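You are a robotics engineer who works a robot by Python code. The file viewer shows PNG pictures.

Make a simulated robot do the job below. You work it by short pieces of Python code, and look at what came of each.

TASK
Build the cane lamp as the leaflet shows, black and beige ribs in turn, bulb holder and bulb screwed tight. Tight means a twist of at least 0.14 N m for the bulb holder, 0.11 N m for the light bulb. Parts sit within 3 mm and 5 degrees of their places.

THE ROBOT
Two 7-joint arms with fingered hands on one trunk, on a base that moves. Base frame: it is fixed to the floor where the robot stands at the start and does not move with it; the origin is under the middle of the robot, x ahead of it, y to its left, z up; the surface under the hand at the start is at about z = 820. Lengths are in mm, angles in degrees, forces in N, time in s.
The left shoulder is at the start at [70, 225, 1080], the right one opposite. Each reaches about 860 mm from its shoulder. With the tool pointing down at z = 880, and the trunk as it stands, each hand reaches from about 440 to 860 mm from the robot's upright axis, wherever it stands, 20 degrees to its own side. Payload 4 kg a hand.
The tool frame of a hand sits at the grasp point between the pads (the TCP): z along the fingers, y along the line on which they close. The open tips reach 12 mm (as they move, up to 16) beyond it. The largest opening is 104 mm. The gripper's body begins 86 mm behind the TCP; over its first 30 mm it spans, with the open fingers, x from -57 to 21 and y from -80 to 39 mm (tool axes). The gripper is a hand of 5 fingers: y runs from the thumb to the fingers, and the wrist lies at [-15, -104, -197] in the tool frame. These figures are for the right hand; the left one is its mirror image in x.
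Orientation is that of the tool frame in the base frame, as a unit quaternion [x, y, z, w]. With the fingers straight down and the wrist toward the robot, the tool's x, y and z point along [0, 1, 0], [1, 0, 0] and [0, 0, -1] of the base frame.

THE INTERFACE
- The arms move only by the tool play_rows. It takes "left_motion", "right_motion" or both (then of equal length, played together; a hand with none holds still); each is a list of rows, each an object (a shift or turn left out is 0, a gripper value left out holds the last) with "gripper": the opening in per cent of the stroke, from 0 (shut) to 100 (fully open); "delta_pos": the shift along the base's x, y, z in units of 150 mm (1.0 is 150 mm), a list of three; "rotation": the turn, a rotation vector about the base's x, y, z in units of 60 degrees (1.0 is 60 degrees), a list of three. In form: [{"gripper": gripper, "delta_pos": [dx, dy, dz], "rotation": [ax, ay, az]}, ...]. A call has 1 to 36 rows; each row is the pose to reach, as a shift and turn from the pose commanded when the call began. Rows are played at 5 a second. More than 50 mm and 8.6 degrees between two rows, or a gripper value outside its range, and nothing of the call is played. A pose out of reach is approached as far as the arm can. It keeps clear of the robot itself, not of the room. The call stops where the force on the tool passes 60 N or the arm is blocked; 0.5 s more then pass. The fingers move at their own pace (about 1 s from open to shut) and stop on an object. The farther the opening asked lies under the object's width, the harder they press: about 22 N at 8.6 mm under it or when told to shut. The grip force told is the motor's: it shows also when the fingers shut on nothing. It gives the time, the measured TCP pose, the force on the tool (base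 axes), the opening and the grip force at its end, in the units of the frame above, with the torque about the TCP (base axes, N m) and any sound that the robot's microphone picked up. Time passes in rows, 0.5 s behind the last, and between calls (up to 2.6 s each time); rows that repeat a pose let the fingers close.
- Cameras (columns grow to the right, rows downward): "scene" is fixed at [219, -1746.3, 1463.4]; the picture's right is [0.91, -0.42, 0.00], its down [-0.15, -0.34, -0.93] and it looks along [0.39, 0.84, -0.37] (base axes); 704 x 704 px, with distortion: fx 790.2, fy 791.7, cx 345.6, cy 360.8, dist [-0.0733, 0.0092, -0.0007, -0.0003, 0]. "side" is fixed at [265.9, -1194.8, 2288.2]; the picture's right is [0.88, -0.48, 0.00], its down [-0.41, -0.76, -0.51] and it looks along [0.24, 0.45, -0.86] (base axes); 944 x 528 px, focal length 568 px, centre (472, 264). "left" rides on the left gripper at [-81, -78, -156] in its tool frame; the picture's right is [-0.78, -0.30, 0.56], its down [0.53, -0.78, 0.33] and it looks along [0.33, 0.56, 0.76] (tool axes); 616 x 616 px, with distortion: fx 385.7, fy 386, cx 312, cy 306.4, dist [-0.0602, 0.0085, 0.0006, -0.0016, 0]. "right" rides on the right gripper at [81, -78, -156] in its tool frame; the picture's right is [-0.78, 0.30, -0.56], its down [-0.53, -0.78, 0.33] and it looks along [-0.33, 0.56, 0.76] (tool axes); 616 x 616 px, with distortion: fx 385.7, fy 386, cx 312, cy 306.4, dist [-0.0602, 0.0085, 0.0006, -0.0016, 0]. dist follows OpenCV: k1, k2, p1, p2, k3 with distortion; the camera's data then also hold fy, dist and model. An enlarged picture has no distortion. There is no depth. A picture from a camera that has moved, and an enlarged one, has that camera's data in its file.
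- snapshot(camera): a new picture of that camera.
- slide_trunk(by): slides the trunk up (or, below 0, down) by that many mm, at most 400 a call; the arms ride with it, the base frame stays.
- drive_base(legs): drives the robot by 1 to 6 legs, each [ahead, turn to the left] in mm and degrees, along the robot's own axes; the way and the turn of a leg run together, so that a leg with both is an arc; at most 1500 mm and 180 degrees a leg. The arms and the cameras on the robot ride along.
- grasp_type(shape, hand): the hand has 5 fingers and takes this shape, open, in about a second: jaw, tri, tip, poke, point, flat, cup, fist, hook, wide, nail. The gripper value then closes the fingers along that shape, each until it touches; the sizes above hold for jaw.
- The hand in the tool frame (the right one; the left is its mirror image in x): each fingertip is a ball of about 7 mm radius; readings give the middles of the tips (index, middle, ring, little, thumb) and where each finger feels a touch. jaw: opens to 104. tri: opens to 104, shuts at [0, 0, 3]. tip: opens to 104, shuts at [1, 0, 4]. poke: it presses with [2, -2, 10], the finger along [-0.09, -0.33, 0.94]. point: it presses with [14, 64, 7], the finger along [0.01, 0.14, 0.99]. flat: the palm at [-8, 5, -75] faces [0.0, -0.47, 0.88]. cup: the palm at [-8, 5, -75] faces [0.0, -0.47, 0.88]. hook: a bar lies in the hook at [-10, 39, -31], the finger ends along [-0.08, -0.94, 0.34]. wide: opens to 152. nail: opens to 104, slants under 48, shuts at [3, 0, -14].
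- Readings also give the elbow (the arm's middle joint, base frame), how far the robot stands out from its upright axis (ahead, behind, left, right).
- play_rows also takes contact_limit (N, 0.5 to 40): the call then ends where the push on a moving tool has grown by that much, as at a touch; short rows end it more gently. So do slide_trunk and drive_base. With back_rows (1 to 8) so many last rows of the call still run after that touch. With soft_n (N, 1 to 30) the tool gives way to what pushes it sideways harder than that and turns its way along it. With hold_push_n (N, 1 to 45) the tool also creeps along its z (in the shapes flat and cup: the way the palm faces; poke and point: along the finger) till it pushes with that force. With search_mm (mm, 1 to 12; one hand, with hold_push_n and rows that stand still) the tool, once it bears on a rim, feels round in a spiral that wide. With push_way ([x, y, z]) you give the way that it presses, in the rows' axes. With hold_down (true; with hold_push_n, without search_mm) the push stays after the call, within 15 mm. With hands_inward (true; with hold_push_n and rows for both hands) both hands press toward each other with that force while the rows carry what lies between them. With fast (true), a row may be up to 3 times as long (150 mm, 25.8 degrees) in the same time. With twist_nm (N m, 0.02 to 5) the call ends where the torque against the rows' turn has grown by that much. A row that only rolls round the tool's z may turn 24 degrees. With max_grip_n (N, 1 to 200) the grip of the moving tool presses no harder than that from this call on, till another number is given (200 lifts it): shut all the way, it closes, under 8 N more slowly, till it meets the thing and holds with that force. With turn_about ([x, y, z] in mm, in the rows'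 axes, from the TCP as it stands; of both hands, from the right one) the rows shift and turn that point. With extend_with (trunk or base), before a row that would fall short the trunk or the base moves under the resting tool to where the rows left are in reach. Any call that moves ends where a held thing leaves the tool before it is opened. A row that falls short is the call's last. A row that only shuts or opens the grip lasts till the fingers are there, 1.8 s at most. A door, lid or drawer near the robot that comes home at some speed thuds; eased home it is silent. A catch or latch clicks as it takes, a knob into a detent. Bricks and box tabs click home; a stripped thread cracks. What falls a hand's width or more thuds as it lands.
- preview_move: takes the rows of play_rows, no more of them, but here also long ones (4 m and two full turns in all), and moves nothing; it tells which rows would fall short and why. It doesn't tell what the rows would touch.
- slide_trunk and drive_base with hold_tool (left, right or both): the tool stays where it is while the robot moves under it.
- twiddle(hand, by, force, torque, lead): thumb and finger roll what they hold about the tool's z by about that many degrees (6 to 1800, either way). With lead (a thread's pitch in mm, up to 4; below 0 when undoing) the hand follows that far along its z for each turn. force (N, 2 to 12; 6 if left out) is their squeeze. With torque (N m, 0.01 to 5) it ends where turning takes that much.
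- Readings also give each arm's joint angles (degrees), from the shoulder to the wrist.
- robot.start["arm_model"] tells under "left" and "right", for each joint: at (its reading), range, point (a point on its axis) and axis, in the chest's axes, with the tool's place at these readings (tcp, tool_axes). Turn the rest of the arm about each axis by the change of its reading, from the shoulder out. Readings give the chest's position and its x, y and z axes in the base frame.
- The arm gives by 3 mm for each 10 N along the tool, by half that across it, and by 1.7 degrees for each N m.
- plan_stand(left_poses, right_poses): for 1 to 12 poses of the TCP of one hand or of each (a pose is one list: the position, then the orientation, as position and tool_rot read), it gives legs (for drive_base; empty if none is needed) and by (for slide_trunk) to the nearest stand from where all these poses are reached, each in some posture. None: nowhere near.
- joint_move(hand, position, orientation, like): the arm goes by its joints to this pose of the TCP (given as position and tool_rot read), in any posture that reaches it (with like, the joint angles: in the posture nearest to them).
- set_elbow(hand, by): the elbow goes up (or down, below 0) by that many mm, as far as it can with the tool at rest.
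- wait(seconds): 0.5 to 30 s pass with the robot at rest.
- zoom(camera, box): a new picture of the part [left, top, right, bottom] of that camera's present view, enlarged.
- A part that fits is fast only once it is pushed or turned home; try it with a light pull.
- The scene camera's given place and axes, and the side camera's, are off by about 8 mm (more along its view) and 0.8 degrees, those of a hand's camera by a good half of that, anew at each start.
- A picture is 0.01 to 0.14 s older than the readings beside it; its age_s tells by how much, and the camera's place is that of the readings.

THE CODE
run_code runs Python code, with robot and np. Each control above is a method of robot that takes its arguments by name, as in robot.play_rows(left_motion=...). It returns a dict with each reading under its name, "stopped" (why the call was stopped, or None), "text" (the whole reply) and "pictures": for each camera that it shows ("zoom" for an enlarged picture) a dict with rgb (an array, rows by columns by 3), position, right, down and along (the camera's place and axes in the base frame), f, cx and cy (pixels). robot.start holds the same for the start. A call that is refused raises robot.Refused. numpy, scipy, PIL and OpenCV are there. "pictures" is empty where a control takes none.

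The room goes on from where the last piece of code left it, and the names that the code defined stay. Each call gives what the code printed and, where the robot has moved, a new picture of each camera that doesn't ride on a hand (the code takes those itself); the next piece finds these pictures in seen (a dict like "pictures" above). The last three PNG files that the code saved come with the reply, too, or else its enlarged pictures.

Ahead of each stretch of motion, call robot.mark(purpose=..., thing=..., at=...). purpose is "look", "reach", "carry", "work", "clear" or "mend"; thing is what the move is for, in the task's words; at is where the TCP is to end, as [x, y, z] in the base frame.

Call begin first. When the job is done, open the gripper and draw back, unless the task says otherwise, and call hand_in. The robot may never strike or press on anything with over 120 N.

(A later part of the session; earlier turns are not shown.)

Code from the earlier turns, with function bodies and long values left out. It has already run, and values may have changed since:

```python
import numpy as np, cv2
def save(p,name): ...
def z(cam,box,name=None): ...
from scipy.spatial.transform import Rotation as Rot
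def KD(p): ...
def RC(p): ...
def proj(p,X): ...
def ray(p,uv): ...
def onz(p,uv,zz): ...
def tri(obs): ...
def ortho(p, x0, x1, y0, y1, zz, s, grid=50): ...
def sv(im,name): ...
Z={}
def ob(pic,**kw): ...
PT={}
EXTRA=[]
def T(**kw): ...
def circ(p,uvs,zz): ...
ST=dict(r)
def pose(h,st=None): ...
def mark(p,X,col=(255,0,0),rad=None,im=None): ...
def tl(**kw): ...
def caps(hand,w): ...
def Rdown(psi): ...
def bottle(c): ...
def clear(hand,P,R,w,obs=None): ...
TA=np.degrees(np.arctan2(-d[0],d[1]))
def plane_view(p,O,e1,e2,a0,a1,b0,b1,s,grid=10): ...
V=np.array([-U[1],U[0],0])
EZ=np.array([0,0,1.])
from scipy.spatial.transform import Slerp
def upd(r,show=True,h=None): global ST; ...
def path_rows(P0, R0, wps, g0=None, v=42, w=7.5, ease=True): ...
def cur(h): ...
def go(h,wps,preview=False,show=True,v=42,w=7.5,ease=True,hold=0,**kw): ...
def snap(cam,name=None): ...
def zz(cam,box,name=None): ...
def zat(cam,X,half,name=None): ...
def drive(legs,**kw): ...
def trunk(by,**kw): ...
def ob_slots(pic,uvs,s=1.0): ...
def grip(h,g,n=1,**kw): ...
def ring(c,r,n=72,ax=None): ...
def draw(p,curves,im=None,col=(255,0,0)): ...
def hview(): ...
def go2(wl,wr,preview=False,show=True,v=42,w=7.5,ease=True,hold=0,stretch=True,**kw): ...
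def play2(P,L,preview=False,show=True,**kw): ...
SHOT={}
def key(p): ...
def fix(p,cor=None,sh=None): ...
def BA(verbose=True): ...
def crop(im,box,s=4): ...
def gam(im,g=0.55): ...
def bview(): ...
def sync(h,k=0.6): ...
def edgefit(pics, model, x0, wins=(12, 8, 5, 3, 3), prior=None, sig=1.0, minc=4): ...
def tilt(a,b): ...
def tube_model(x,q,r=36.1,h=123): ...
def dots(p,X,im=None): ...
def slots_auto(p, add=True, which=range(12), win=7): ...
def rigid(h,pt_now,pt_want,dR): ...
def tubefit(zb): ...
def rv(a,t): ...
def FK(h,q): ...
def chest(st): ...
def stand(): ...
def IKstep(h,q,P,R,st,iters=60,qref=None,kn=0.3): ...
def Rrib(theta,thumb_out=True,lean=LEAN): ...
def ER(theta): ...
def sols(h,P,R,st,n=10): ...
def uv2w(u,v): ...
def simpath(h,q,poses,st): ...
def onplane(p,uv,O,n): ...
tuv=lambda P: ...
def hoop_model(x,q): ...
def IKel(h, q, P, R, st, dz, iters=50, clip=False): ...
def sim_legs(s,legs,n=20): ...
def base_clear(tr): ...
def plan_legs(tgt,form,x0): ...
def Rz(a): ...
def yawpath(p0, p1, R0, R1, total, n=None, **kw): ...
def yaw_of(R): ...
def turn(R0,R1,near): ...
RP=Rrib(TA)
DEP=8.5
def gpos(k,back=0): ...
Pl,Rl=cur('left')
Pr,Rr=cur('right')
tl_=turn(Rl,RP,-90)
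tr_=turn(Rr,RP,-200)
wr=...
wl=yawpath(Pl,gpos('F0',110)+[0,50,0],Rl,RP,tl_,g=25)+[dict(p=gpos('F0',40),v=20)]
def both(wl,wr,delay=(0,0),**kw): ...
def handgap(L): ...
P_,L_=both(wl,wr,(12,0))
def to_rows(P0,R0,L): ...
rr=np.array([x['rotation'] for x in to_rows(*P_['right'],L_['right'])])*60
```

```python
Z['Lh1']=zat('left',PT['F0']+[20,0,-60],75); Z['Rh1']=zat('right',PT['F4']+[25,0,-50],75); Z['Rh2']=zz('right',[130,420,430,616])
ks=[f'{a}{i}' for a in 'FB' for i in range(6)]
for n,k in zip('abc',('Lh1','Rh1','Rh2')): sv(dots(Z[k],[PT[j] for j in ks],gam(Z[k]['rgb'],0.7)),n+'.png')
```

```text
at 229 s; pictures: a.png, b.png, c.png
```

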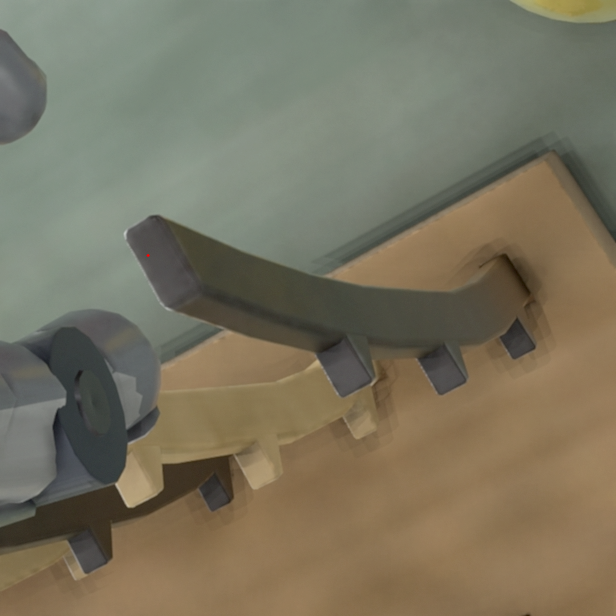

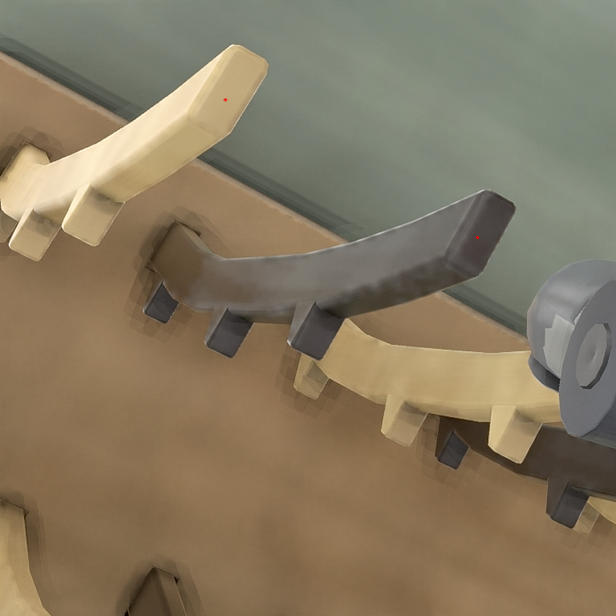

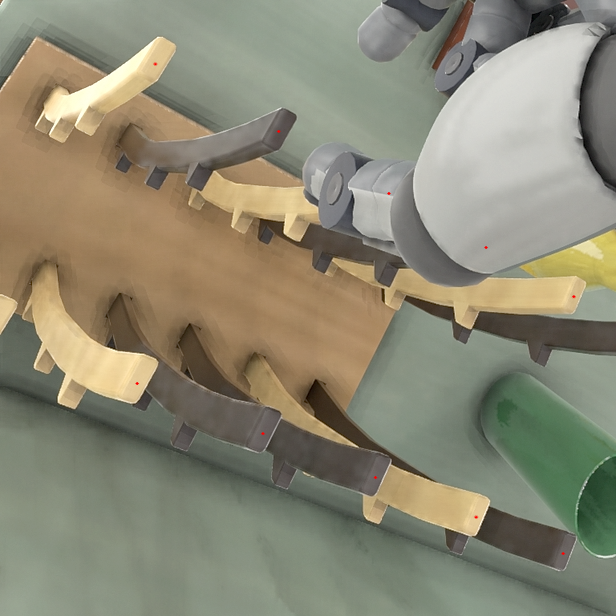

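```python
ob('Lh1',F0=(164,263,2)); ob('Rh1',F4=(482,233,2),F5=(230,90,2)); ob('Rh2',B4=(143,375),B3=(270,429),B2=(381,475),B1=(481,515),B0=(567,551),F1=(578,295))
ob('Rr1',F1=(366,361,2),F2=(415,434,2),F3=(463,506,2),F4=(510,577,2),B2=(474,311,2),B3=(515,373,2),B4=(557,436,2),B5=(596,497,2),cFR=(70,420,2))
ob('Rr2',cFL=(134,290),lfBL=(589,63)); ob('Lr1',cFL=(396,410,2),cFR=(248,199,2),cNR=(416,64,2),scR=(280,50,2),scL=(503,274,2))
def rowcon(g):
    P=np.array([[g(f'{a}{i}') for i in range(6)] for a in 'FB']); d=(P[:,-1]-P[:,0]).mean(0)/5; m=P.mean(1,keepdims=True)
    return np.r_[((P-m-(np.arange(6)-2.5)[None,:,None]*d)/[0.6,0.6,0.3]).ravel(),d[2]/0.03,(m[0,0,2]-m[1,0,2])/0.2]
EXTRA.append(rowcon)
s=BA()
for k in ks: print(k,PT[k],end='; ')
d=(PT['F0']-PT['F5']+PT['B0']-PT['B5']); print(np.degrees(np.arctan2(-d[0],d[1])))
RZ=np.array([0,-25,-50,-75,-100,-125,-150,-175,-206.])
RIB=dict(r=np.array([0,10.2,19.3,26,32.8,39,42.6,44.3,45.]),a=6.0,b=3.3,rho=1.0,bz=np.array([-48,-102.5,-177.]),bo=np.array([32.5,46.5,58.]),bb=3.0,zf=-226.)
def rib_pts(top,Rm,q,rib,zmin=-204,foot=False,ztop=-3):
    # Rm: columns outward, sideways, up. Returns points and tangents in the world.
    o=(q['position']-top)@Rm; zs=np.linspace(ztop,zmin,44)
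    rz=np.r_[RZ,-240][::-1]; rr=np.r_[rib['r'],rib['r'][-1]][::-1]; f=lambda z:np.interp(z,rz,rr)
    c=np.c_[f(zs),0*zs,zs]; tn=np.c_[(f(zs+2)-f(zs-2))/4,0*zs,np.ones_like(zs)]; tn[0]=tn[1]
    n=np.cross(tn,c-o)[:,:2]; n/=np.linalg.norm(n,axis=1,keepdims=True); a,b,rho=rib['a'],rib['b'],rib['rho']
    sp=np.c_[np.tanh(n*25)*[a-rho,b-rho]+rho*n,0*zs]; X=[c+sp,c-sp]; Tn=[tn,tn]
    sd=np.sign(o[1]); t=np.linspace(-0.6,0.6,4)[:,None]; ex=np.array([1.,0,0]); ey=np.array([0,1.,0])
    X+=[-sd*b*ey+t*a*ex]; Tn+=[np.tile(ex,(4,1))]
    for z,ro in zip(rib['bz'],rib['bo']):
        X+=[ro*ex+z*EZ+t*rib['bb']*ey,(ro-2.5)*ex+z*EZ-sd*rib['bb']*ey+t*2.5*ex]; Tn+=[np.tile(ey,(4,1)),np.tile(ex,(4,1))]
    if foot:
        t=np.linspace(-0.65,0.65,8)[:,None]; X+=[rib['r'][-1]*ex+(rib['zf']+0.7)*EZ+sd*(b-0.3)*ey+t*a*ex]; Tn+=[np.tile(ex,(8,1))]
    return top+np.vstack(X)@Rm.T,np.vstack(Tn)@Rm.T
def unpack(x): return dict(RIB,r=np.r_[0,x[:8]],a=x[8],b=x[9],bz=x[10:13],bo=x[13:16])
Z['rib1b']=zat('scene',PT['F0']+[25,0,-105],66)
sets=[('Lh1','F0'),('Rh1','F4'),('Rh1','F5'),('rib1','F0'),('rib2','F5'),('rib2','B5'),('rib3','F4'),('rib3','F0'),('rib3','F5')]
pics=[dict(Z[a],rk=k) for a,k in sets]; un=['F0','F4','F5','B5']
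def md(x,q):
    y=x[16+6*un.index(q['rk']):][:6]
    return rib_pts(PT[q['rk']]+y[:3],Rz(TA+y[5])@tilt(y[3],y[4]),q,unpack(x))
x0=np.r_[RIB['r'][1:],6,3.3,RIB['bz'],RIB['bo'],np.zeros(24)]
x,inf=edgefit(pics,md,x0,wins=(7,5,4,3,3),prior=np.r_[[3]*8,1,1,[3]*6,[1,1,.5,.1,.1,.5]*4]); np.set_printoptions(precision=2); print(x[:16],x[16:].reshape(-1,6),inf)
for n,i in zip('abc',(0,1,3)): sv(dots(pics[i],md(x,fix(pics[i]))[0],gam(pics[i]['rgb'],0.7)),n+'.png')
```

```text
cost 63.6 n 465
scene [5.39, 2.69, 6.12, -0.04, 0.25, 0.06]
side [0.34, 0.73, -1.24, 0.01, -0.27, 0.28]
left [-1.36, -0.35, -6.95, 0.14, -0.2, 0.14]
right [1.73, -0.67, -6.62, 0.0, -0.41, -0.03]
outliers [('side', 'blkNR', [-0.3, 3.2]), ('left', 'blkNL', [-3.3, -0.4])]
F0 [ 808.8 -766.  1053.3]; F1 [ 813.8 -809.5 1053.4]; F2 [ 819.4 -853.3 1053.3]; F3 [ 824.9 -896.9 1053.3]; F4 [ 830.6 -940.7 1053.3]; F5 [ 836.1 -984.3 1053.3]; B0 [ 887.6 -755.8 1053.3]; B1 [ 892.8 -799.  1053.4]; B2 [ 898.4 -842.7 1053.4]; B3 [ 903.7 -886.1 1053.3]; B4 [ 908.9 -930.  1053.3]; B5 [ 915.  -973.3 1053.3]; 7.153886738489245
[  10.73   19.73   27.26   33.29   39.28   43.76   46.04   46.4     6.12    3.55  -48.07 -102.99 -178.05   33.41   48.54   60.19] [[-1.38 -1.85 -0.72  0.11 -0.2   2.6 ]
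 [ 0.81  1.24 -5.    0.   -0.02 -0.16]
 [-0.85  0.06 -0.25  0.62 -0.01 -1.67]
 [-0.44 -0.54 -0.22  0.04  0.04 -0.21]] {'n': 897, 'med': 0.36, 'inl': 0.91}
at 229 s; pictures: a.png, b.png, c.png
```

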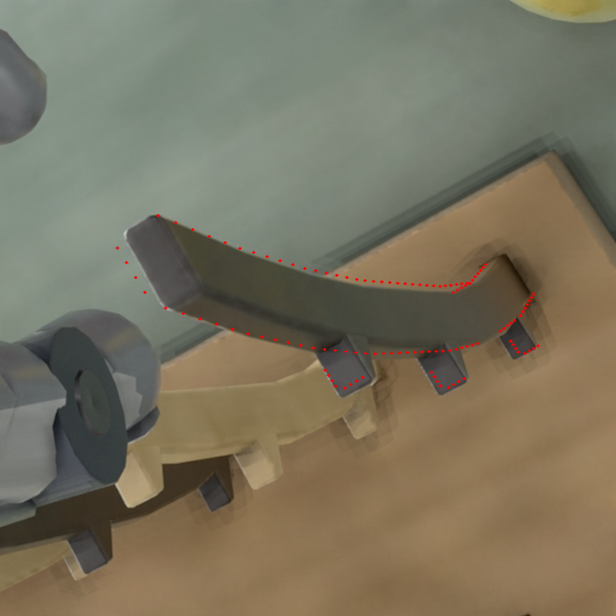

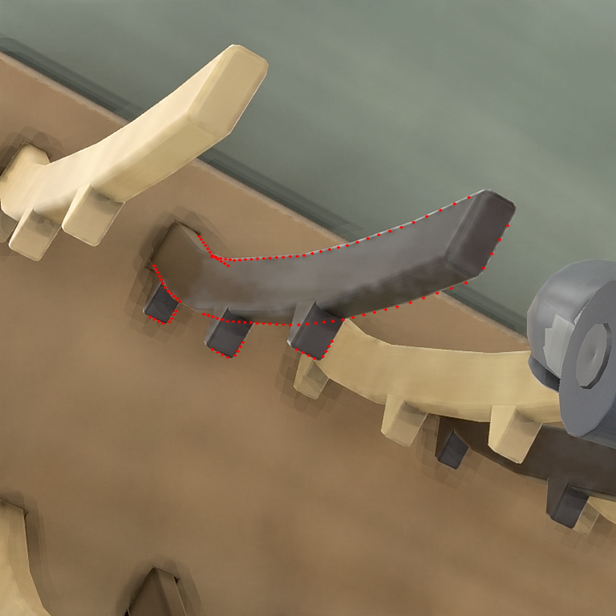

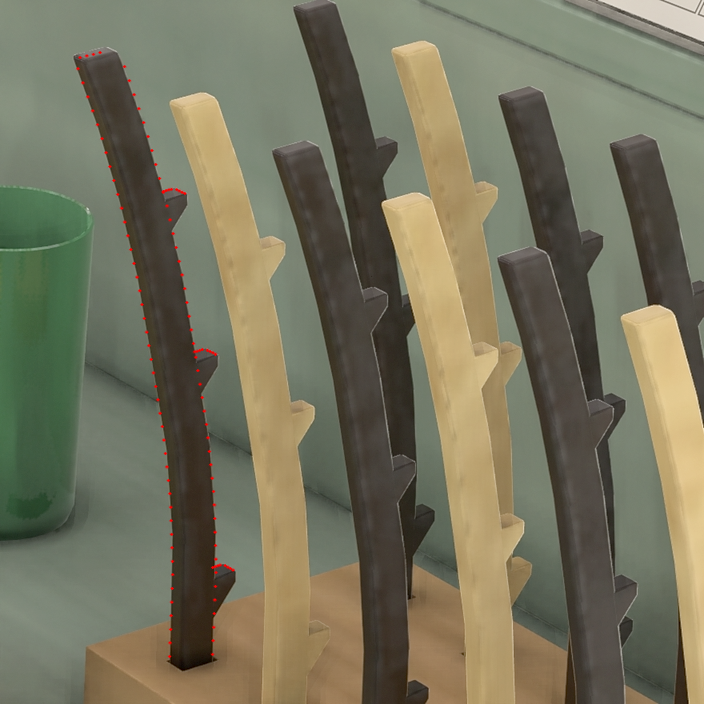

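```python
def md(x,q):
    y=x[17+3*q['i']:][:3]
    return rib_pts(PT[q['rk']]+y[:3],Rz(TA),q,dict(unpack(x),rho=x[16]))
sets=[('Lh1','F0'),('Rh1','F4'),('Rh1','F5'),('rib1','F0'),('rib1b','F0'),('rib2','F5'),('rib2','B5'),('rib3','F4'),('rib3','F0'),('Rr1','F3')]
pics=[dict(Z[a],rk=k,i=i) for i,(a,k) in enumerate(sets)]
x0=np.r_[RIB['r'][1:],5.8,3.1,RIB['bz'],RIB['bo'],1.0,np.zeros(3*len(sets))]
x,inf=edgefit(pics,md,x0,wins=(9,7,5,4,3,3),prior=np.r_[[3]*8,1,1,[3]*6,0.3,[.7,.7,.3]*len(sets)]); print(x[:17],x[17:].reshape(-1,3),inf)
for n,i in zip('abc',(0,1,4)): sv(dots(pics[i],md(x,fix(pics[i]))[0],gam(pics[i]['rgb'],0.7)),n+'.png')
```

```text
[  10.62   19.7    27.22   33.27   39.24   43.55   45.54   46.31    6.26    3.17  -48.4  -102.98 -177.54   33.34   48.12   59.57    0.87] [[-0.03 -0.52 -1.18]
 [ 0.6  -0.33  0.01]
 [-0.29 -1.32  7.  ]
 [-1.11  0.14 -0.4 ]
 [-1.11  0.1  -0.38]
 [-0.88 -0.03  0.03]
 [-0.41 -0.48 -0.02]
 [-0.75  0.84 -0.01]
 [-1.3   0.46 -0.  ]
 [-0.76 -0.29  0.  ]] {'n': 1045, 'med': 0.27, 'inl': 0.94}
at 229 s; pictures: a.png, b.png, c.png
```

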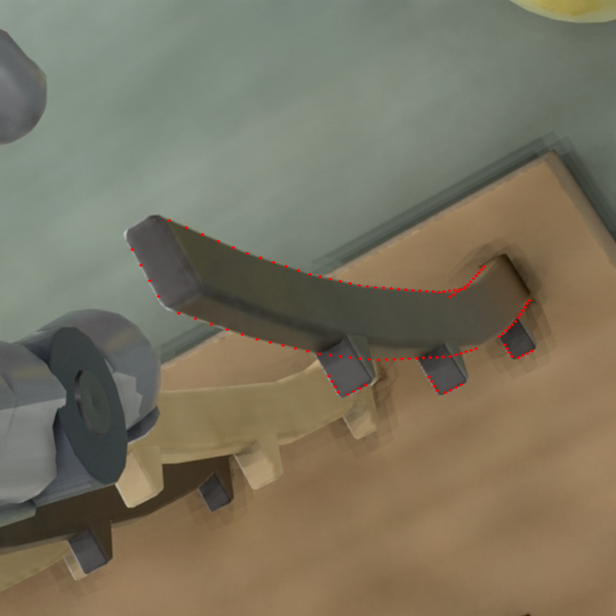

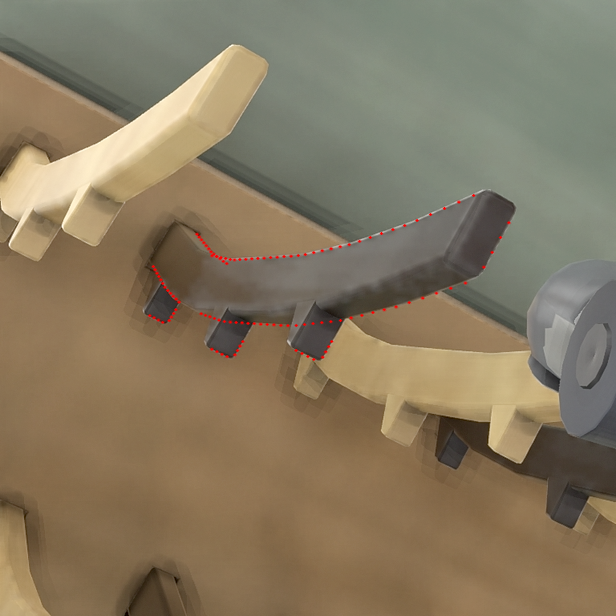

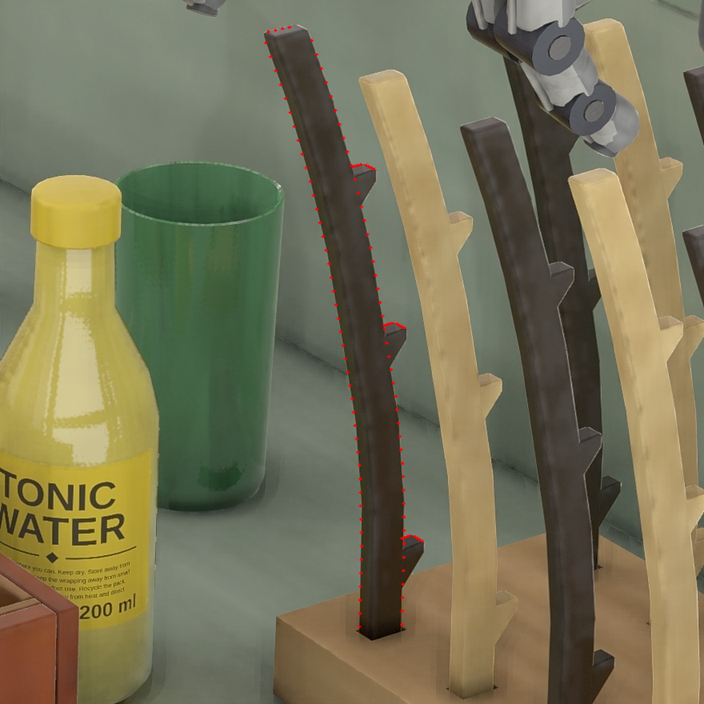

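```python
RIB=dict(unpack(x),rho=x[16]); LEAN=22.5; RP=Rrib(TA,lean=LEAN)
def raw(p):
    q=dict(p); q['position']=np.array(p['position'])+1e-1*np.array([0,0,0]); return q
def find_top(h,k,show=None):
    p=zat(h,PT[k]+[22,0,-55],78); sh=SHOT.pop(key(p),None)
    md=lambda x,q:rib_pts(PT[k]+[x[0],x[1],0],Rz(TA)@tilt(x[2],x[3]),q,RIB)
    x,inf=edgefit([p],md,np.zeros(4),wins=(14,10,7,5,3,3),prior=np.array([3,3,.3,.3]))
    if show: sv(dots(p,md(x,fix(p))[0],gam(p['rgb'],0.7)),show)
    if sh is not None: SHOT[key(p)]=sh
    print(h,k,'top off',x,inf); return PT[k]+[x[0],x[1],0]
def absmove(h,P,R=None):
    # waypoint that takes the *read* pose to (P,R), whatever small offset the commanded pose has
    Pm,Rm=pose(h); Pc,Rc=cur(h); return dict(p=Pc+(np.array(P)-Pm),R=Rc if R is None else R@Rm.T@Rc)
top=find_top('left','F0')
go('left',[dict(absmove('left',top+DEP*RP[:,2],RP),v=14)])
Z['g_l']=zat('left',top,60,'a.png'); Z['g_sc']=zat('scene',top+[0,0,15],45,'b.png'); Z['g_r']=zat('right',top,60,'c.png')
```

```text
left F0 top off [ 0.69  0.52 -0.09 -0.02] {'n': 106, 'med': 0.25, 'inl': 0.94}
time: 230.3 | left_position: [812.9, -763.4, 1045.7] | left_tool_rot: [0.737, -0.648, 0.127, -0.144] | left_wrist_force: [0.1, -0.6, -0.1] | left_moment: [-0.03, -0.01, 0.0] | left_grip_width: 24.3 | left_grasp_force: 0.0 | left_joint angles: [60.9, 15.7, -77.1, 76.3, 76.4, -90.8, -103.7] | left joints allow a turn about the tool's z of: [50.0, -190.0] | robot x, y, heading: [306.8, -714.7, -10.9]
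at 230 s; pictures: scene, side, a.png, b.png, c.png
```

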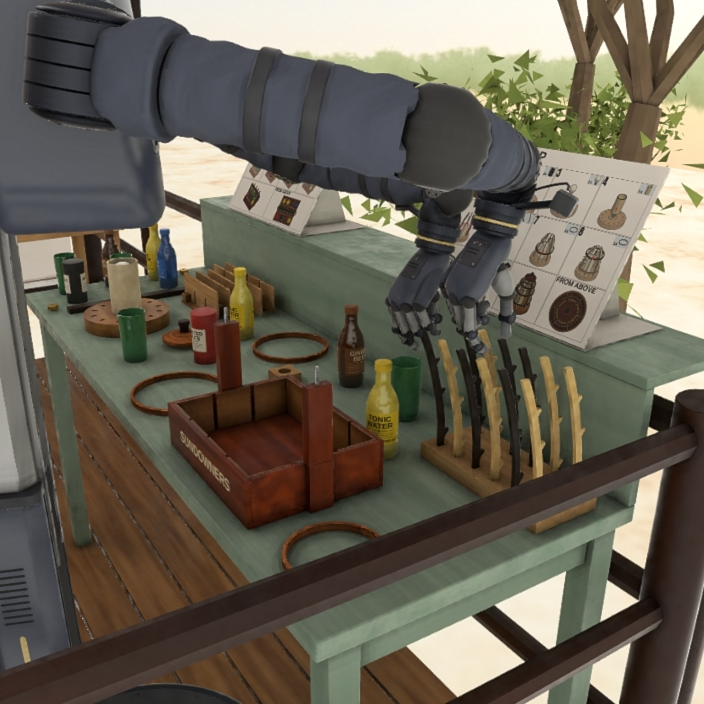

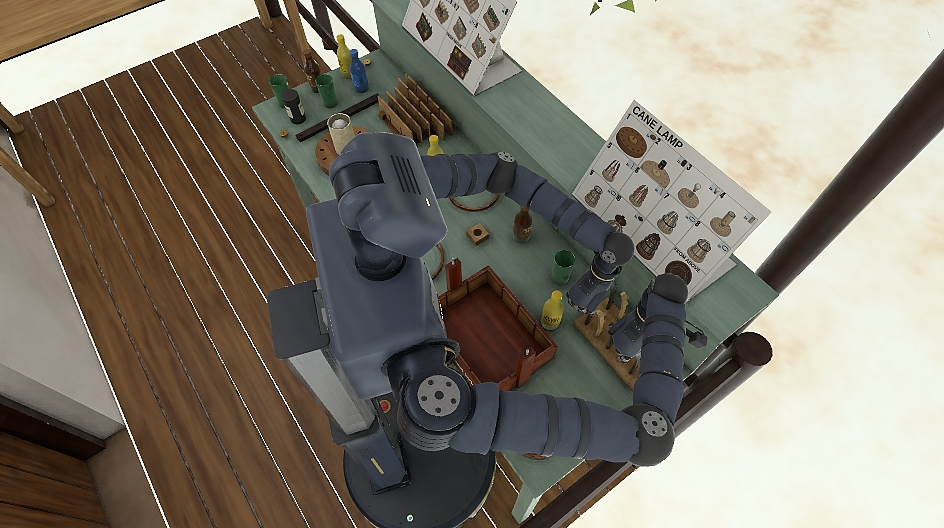

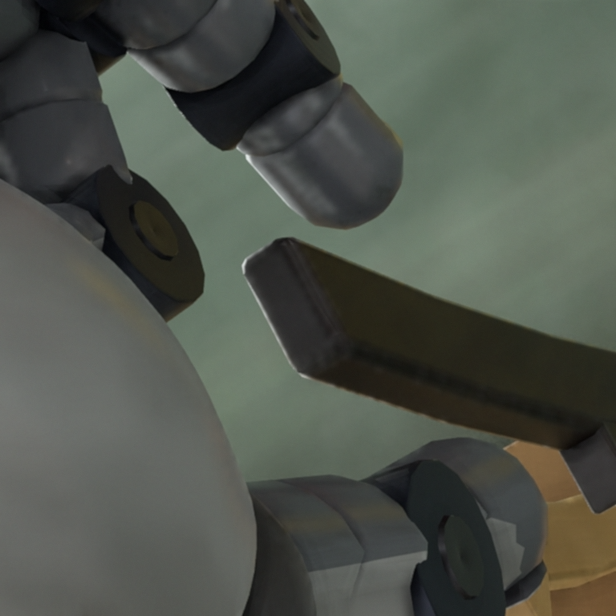

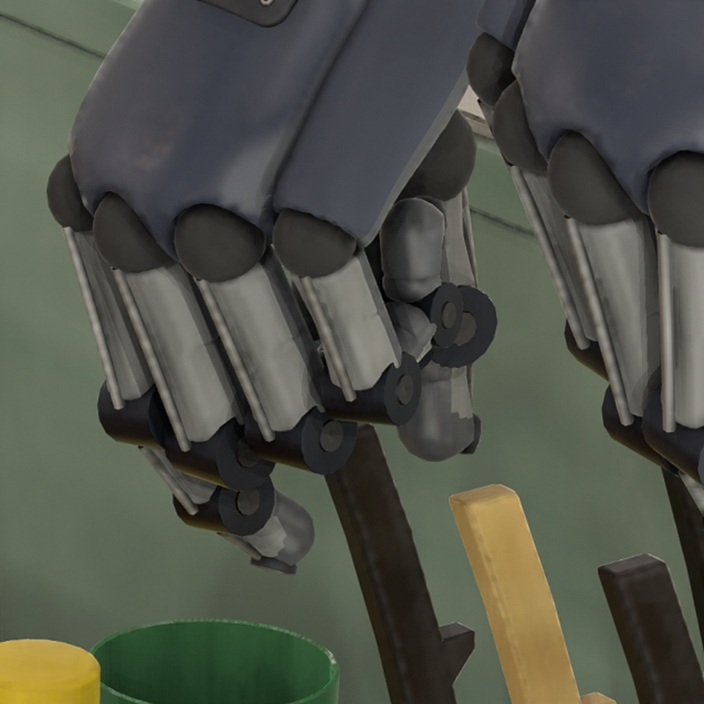

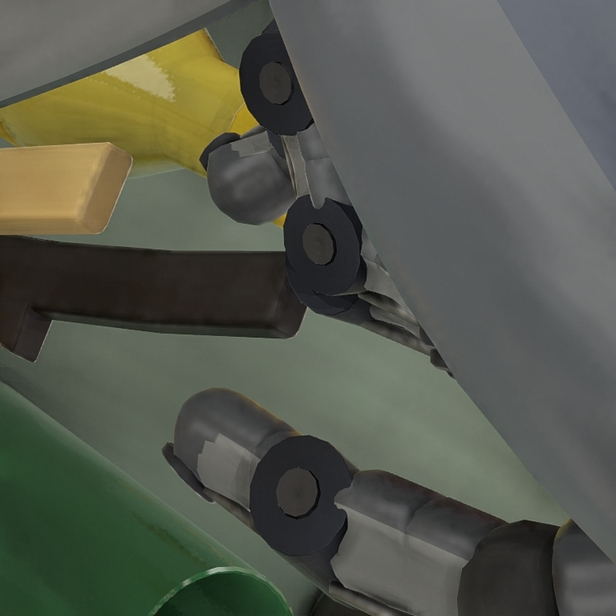

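```python
def rel_cam(p,top0,Rm,zmin=-204,wins=(22,14,9,6,4,3),ztop=-3):
    q=fix(p); md=lambda x,q_:rib_pts(top0+x[0]*q['right']+x[1]*q['down'],Rm,q_,RIB,zmin=zmin,ztop=ztop)
    x,inf=edgefit([p],md,[0,0],wins=wins,prior=np.array([3,3.])); print(p['cam'],x,inf)
    q['position']=q['position']-x[0]*q['right']-x[1]*q['down']; return q,dots(p,md(x,fix(p))[0],gam(p['rgb'],0.7))
qs=[rel_cam(Z[k],PT['F0'],Rz(TA),zmin=-58) for k in ('g_l','g_sc','g_r')]
Rt_=Rz(TA)
for nm,uvs in (('index',[(350,172),(283,535),(253,180)]),('thumb',[(482,503),(435,425),(218,432)])):
    X,e=tri([(q[0],uv) for q,uv in zip(qs,uvs)]); print(nm,(X-PT['F0'])@Rt_,(X-gpos('F0'))@RP,e)
print(ST['left_fingertips'])
for nm,uvs in (('litPIP',[(405,383),(275,82)]),('litDIP',[(448,313),(318,244)]),('thIP',[(463,326),(298,492)])):
    X,e=tri([(q[0],uv) for q,uv in zip(qs[1:],uvs)]); print(nm,(X-PT['F0'])@Rt_,(X-gpos('F0'))@RP,e)
for nm,uv,t in (('ringPIP',(330,438),-37),('midPIP',(245,455),-20),('idxDIP',(248,502),-8)):
    X=onplane(qs[1][0],uv,PT['F0']+t*V,V)[0]; print(nm,(X-PT['F0'])@Rt_,(X-gpos('F0'))@RP)
for n,q in zip('abc',qs): sv(q[1],n+'.png')
```

```text
left [-0.62  0.18] {'n': 96, 'med': 0.49, 'inl': 0.97}
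scene [-0.91  0.56] {'n': 89, 'med': 0.24, 'inl': 0.99}
right [-0.74 -0.36] {'n': 95, 'med': 0.25, 'inl': 0.98}
index [-11.78   3.06 -20.2 ] [-3.06 18.62  5.66] [0.7, 0.7, 1.2]
thumb [24.98  3.59 -5.87] [ -3.59 -20.84   6.49] [0.9, 1.3, 0.9]
[[-0.4, 20.3, 4.3], [8.3, -3.4, -46.8], [25.1, -6.9, -54.8], [35.1, -8.2, -62.2], [-0.2, -20.6, 2.9]]
litPIP [-24.47 -50.22  28.75] [ 50.22  11.6  -44.42] [0.4, 0.4]
litDIP [ -8.1  -41.34  37.13] [ 41.34  -6.73 -45.9 ] [0.1, 0.1]
thIP [23.6  -6.72 19.09] [  6.72 -29.11 -17.11] [0.1, 0.1]
ringPIP [-31.52 -37.    15.55] [ 37.    23.17 -34.92]
midPIP [-38.39 -20.     8.25] [ 20.    32.31 -30.81]
idxDIP [-28.23  -8.    -7.01] [  8.    28.76 -12.82]
at 230 s; pictures: a.png, b.png, c.png
```

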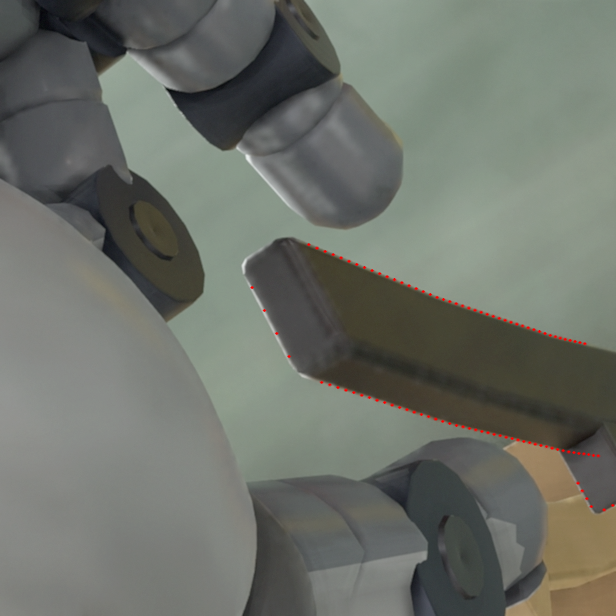

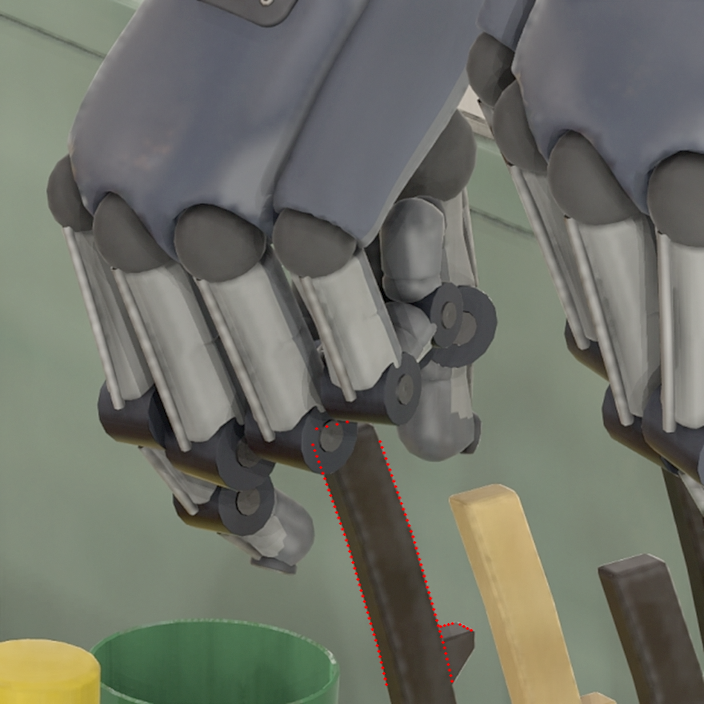

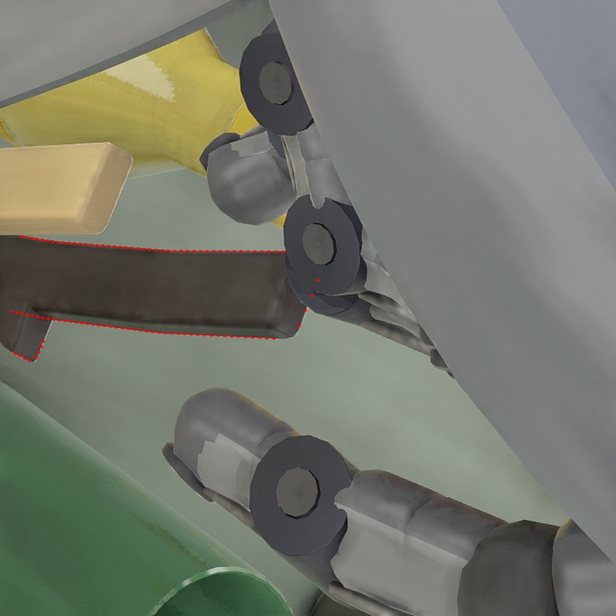

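```python
def top_in_tool(h,guess,zmin=-100,show=None):
    # rib standing in the rack: its top in the tool frame, by the hand's own camera
    p=zat(h,guess+[12,0,-30],70); sh=SHOT.pop(key(p),None)
    md=lambda x,q:rib_pts(guess+[x[0],x[1],0],Rz(TA),q,RIB,zmin=zmin)
    x,inf=edgefit([p],md,np.zeros(2),wins=(22,14,9,6,4,3),prior=np.array([3,3.]))
    if show: sv(dots(p,md(x,fix(p))[0],gam(p['rgb'],0.7)),show)
    if sh is not None: SHOT[key(p)]=sh
    P,R=pose(h); t=(guess+[x[0],x[1],0]-P)@R; print(h,'top in tool',t,inf); return t
print(top_in_tool('left',PT['F0']))
P0,R0=cur('left')
go('left',[dict(p=P0-2.8*V+[0,0,0.5])],ease=False)
t=top_in_tool('left',PT['F0'],show='a.png')
```

```text
left top in tool [ 2.73  1.34 -8.75] {'n': 102, 'med': 0.24, 'inl': 0.99}
[ 2.73  1.34 -8.75]
time: 231.0 | left_position: [813.4, -766.5, 1046.9] | left_tool_rot: [0.737, -0.648, 0.127, -0.144] | left_wrist_force: [-1.2, -0.3, 0.3] | left_moment: [0.02, 0.0, -0.01] | left_grip_width: 24.3 | left_grasp_force: 0.2 | left_joint angles: [61.1, 15.2, -77.1, 75.9, 76.4, -90.8, -103.6] | left joints allow a turn about the tool's z of: [40.0, -190.0] | robot x, y, heading: [306.8, -714.7, -10.9]
left top in tool [-0.2   2.93 -8.1 ] {'n': 103, 'med': 0.26, 'inl': 0.98}
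at 231 s; pictures: scene, side, a.png
```

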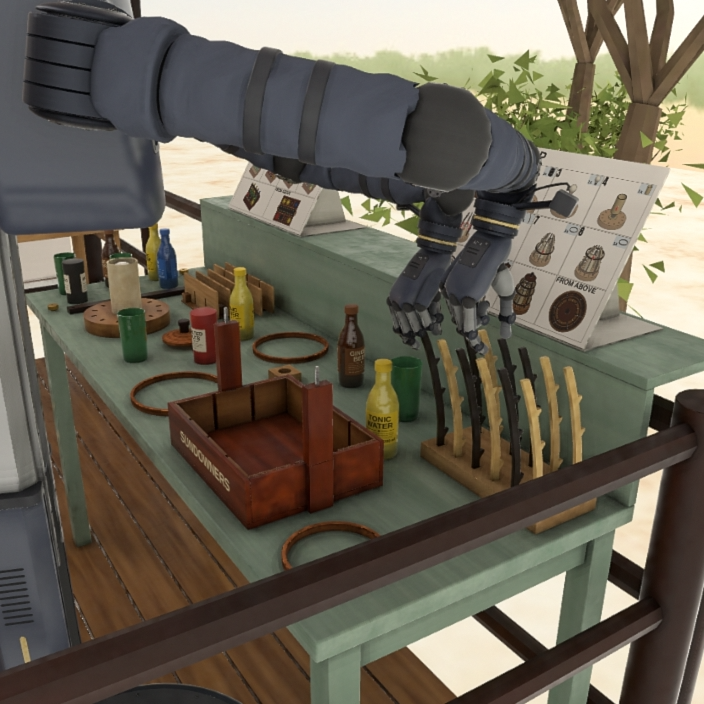

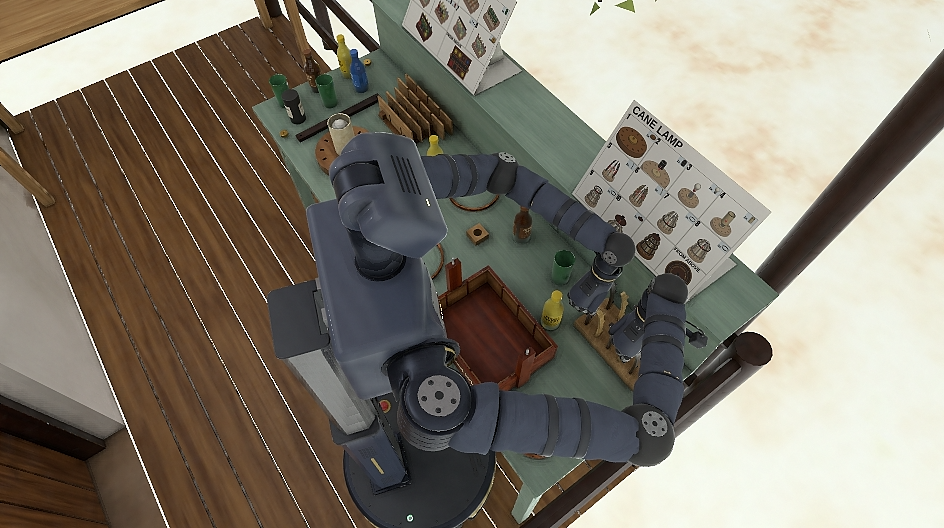

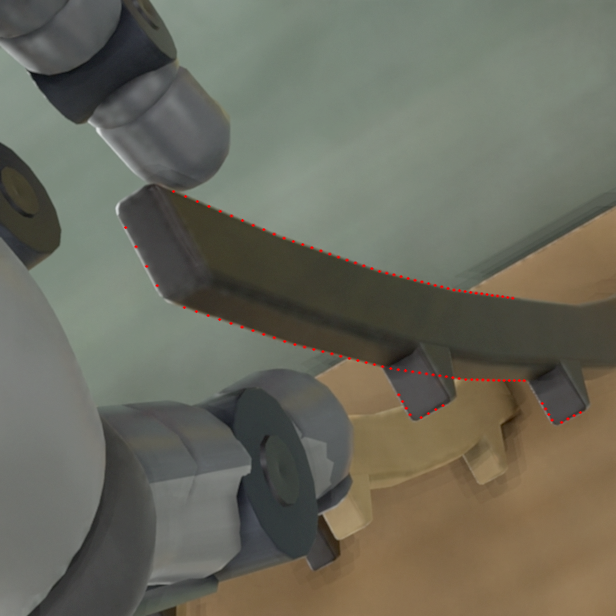

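```python
P0,R0=cur('left')
go('left',[dict(p=P0+2.5*R0[:,1])],ease=False,show=False)
r=grip('left',0,max_grip_n=15)
t=top_in_tool('left',PT['F0'],show='a.png'); Z['g_sc']=zat('scene',top+[0,0,15],45,'b.png'); Z['g_r']=zat('right',top,60,'c.png'); print(ST['left_fingertips'])
```

```text
time: 233.6 | left_position: [810.8, -766.5, 1045.4] | left_tool_rot: [0.737, -0.648, 0.127, -0.144] | left_wrist_force: [2.0, -0.6, 0.0] | left_mean force: [0.86, -0.12, 0.27] | left_moment: [0.05, 0.0, 0.02] | left_grip_width: 7.4 | left_grasp_force: 15.3 | left_touch: [[-1.0, 6.1, 3.2], -, -, -, [0.2, -6.1, 3.4]] | left_joint angles: [60.8, 15.5, -77.2, 76.7, 76.2, -90.7, -103.1] | left joints allow a turn about the tool's z of: [50.0, -190.0] | robot x, y, heading: [306.8, -714.7, -10.9]
[-0.4, 9.3, 4.5] [-0.4, -11.4, 3.1]
left top in tool [ 0.68 -0.26 -8.42] {'n': 92, 'med': 0.98, 'inl': 0.83}
[[-0.4, 9.3, 4.5], [7.7, -4.6, -56.9], [25.4, -6.4, -64.4], [35.5, -6.2, -68.8], [-0.4, -11.4, 3.1]]
at 234 s; pictures: scene, side, a.png, b.png, c.png
```

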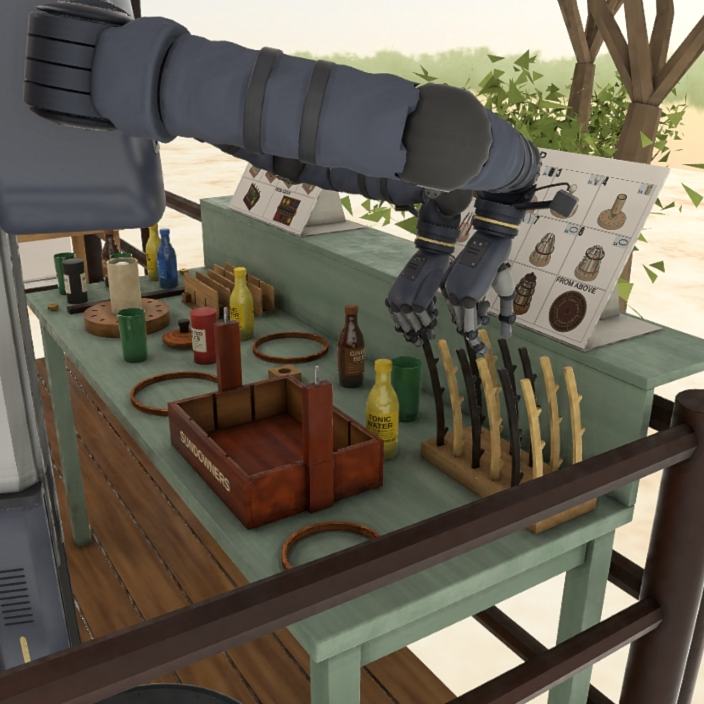

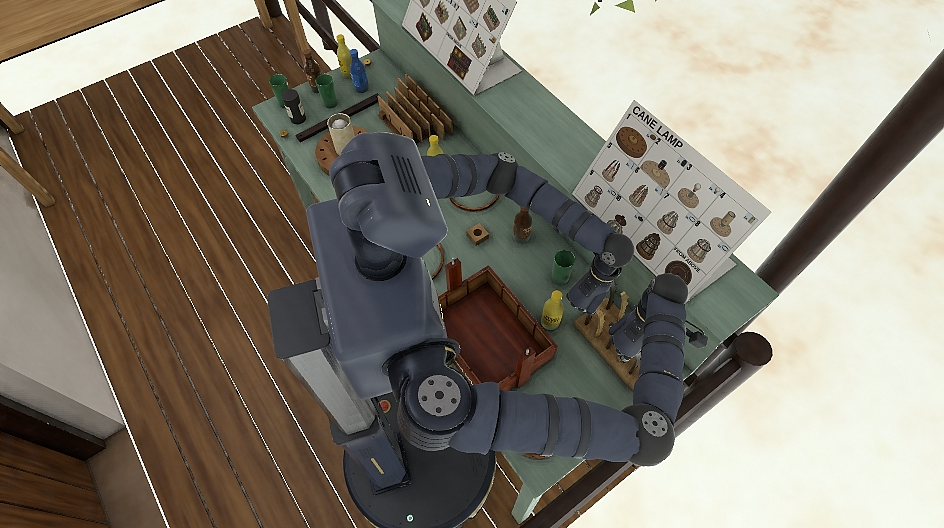

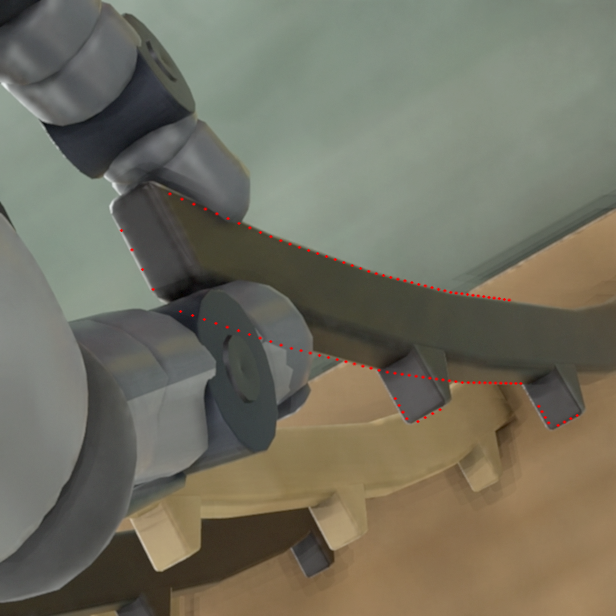

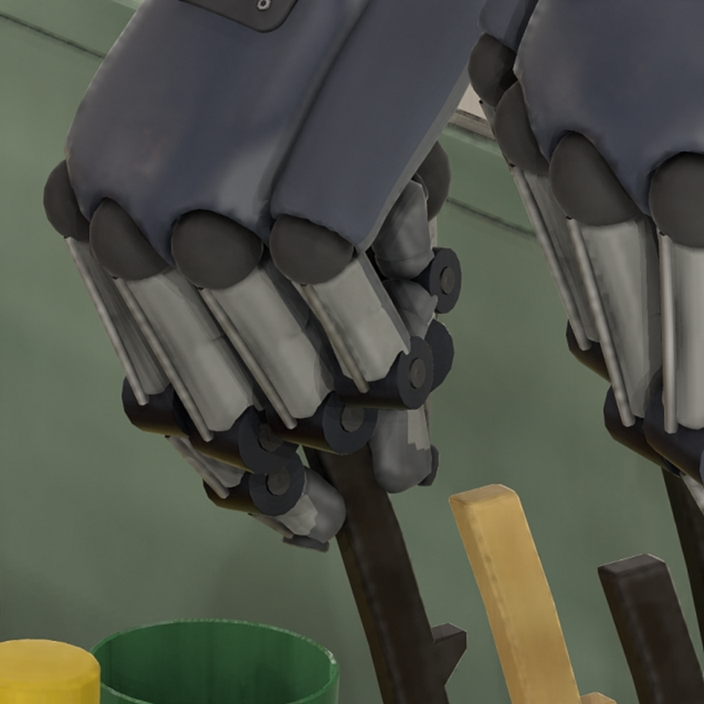

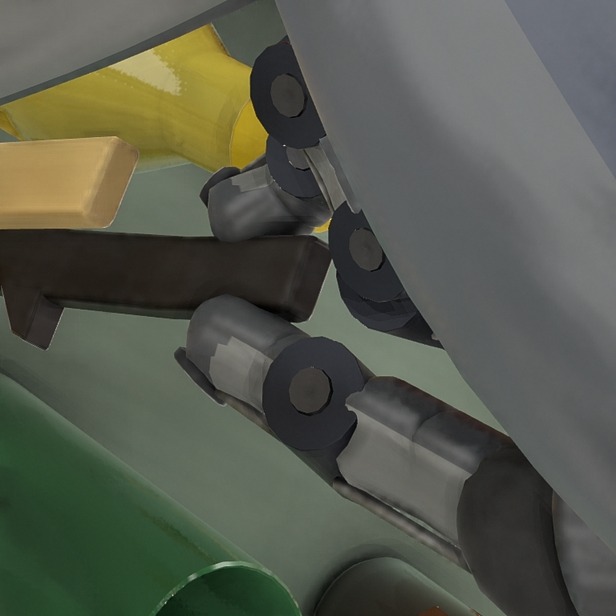

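```python
WANT={'left':np.array([-0.2,0,-DEP]),'right':np.array([0.2,0,-DEP])}
def descend(h,k):
    top=find_top(h,k)
    go(h,[dict(absmove(h,top-RP@WANT[h],RP),v=16)],show=False)
    return top_in_tool(h,PT[k],show='a.png')
def centre(h,k,t,n=2):
    for i in range(n):
        e=t-WANT[h]
        if abs(e[0])<1.2 and abs(e[1])<2.0 and abs(e[2])<2.5: break
        P0,R0=cur(h); go(h,[dict(p=P0+R0@e)],ease=False,show=False); t=top_in_tool(h,PT[k],show='a.png')
    return t
t=descend('right','F4')
qs=[rel_cam(zat(c,PT['F4']+[0,0,5],w_),PT['F4'],Rz(TA),zmin=-58) for c,w_ in (('right',60),('scene',45),('left',60))]
for n,q in zip('abc',qs): sv(q[1],n+'.png')
```

```text
right F4 top off [ 0.18 -0.56  0.02 -0.  ] {'n': 107, 'med': 0.43, 'inl': 0.93}
right top in tool [ 0.32  0.9  -9.13] {'n': 102, 'med': 0.65, 'inl': 0.92}
right [ 0.18 -0.75] {'n': 93, 'med': 1.06, 'inl': 0.85}
scene [-0.66  0.21] {'n': 94, 'med': 0.49, 'inl': 1.0}
left [-26.79   4.79] {'n': 13, 'med': 0.47, 'inl': 0.85}
at 236 s; pictures: scene, side, a.png, b.png, c.png
```

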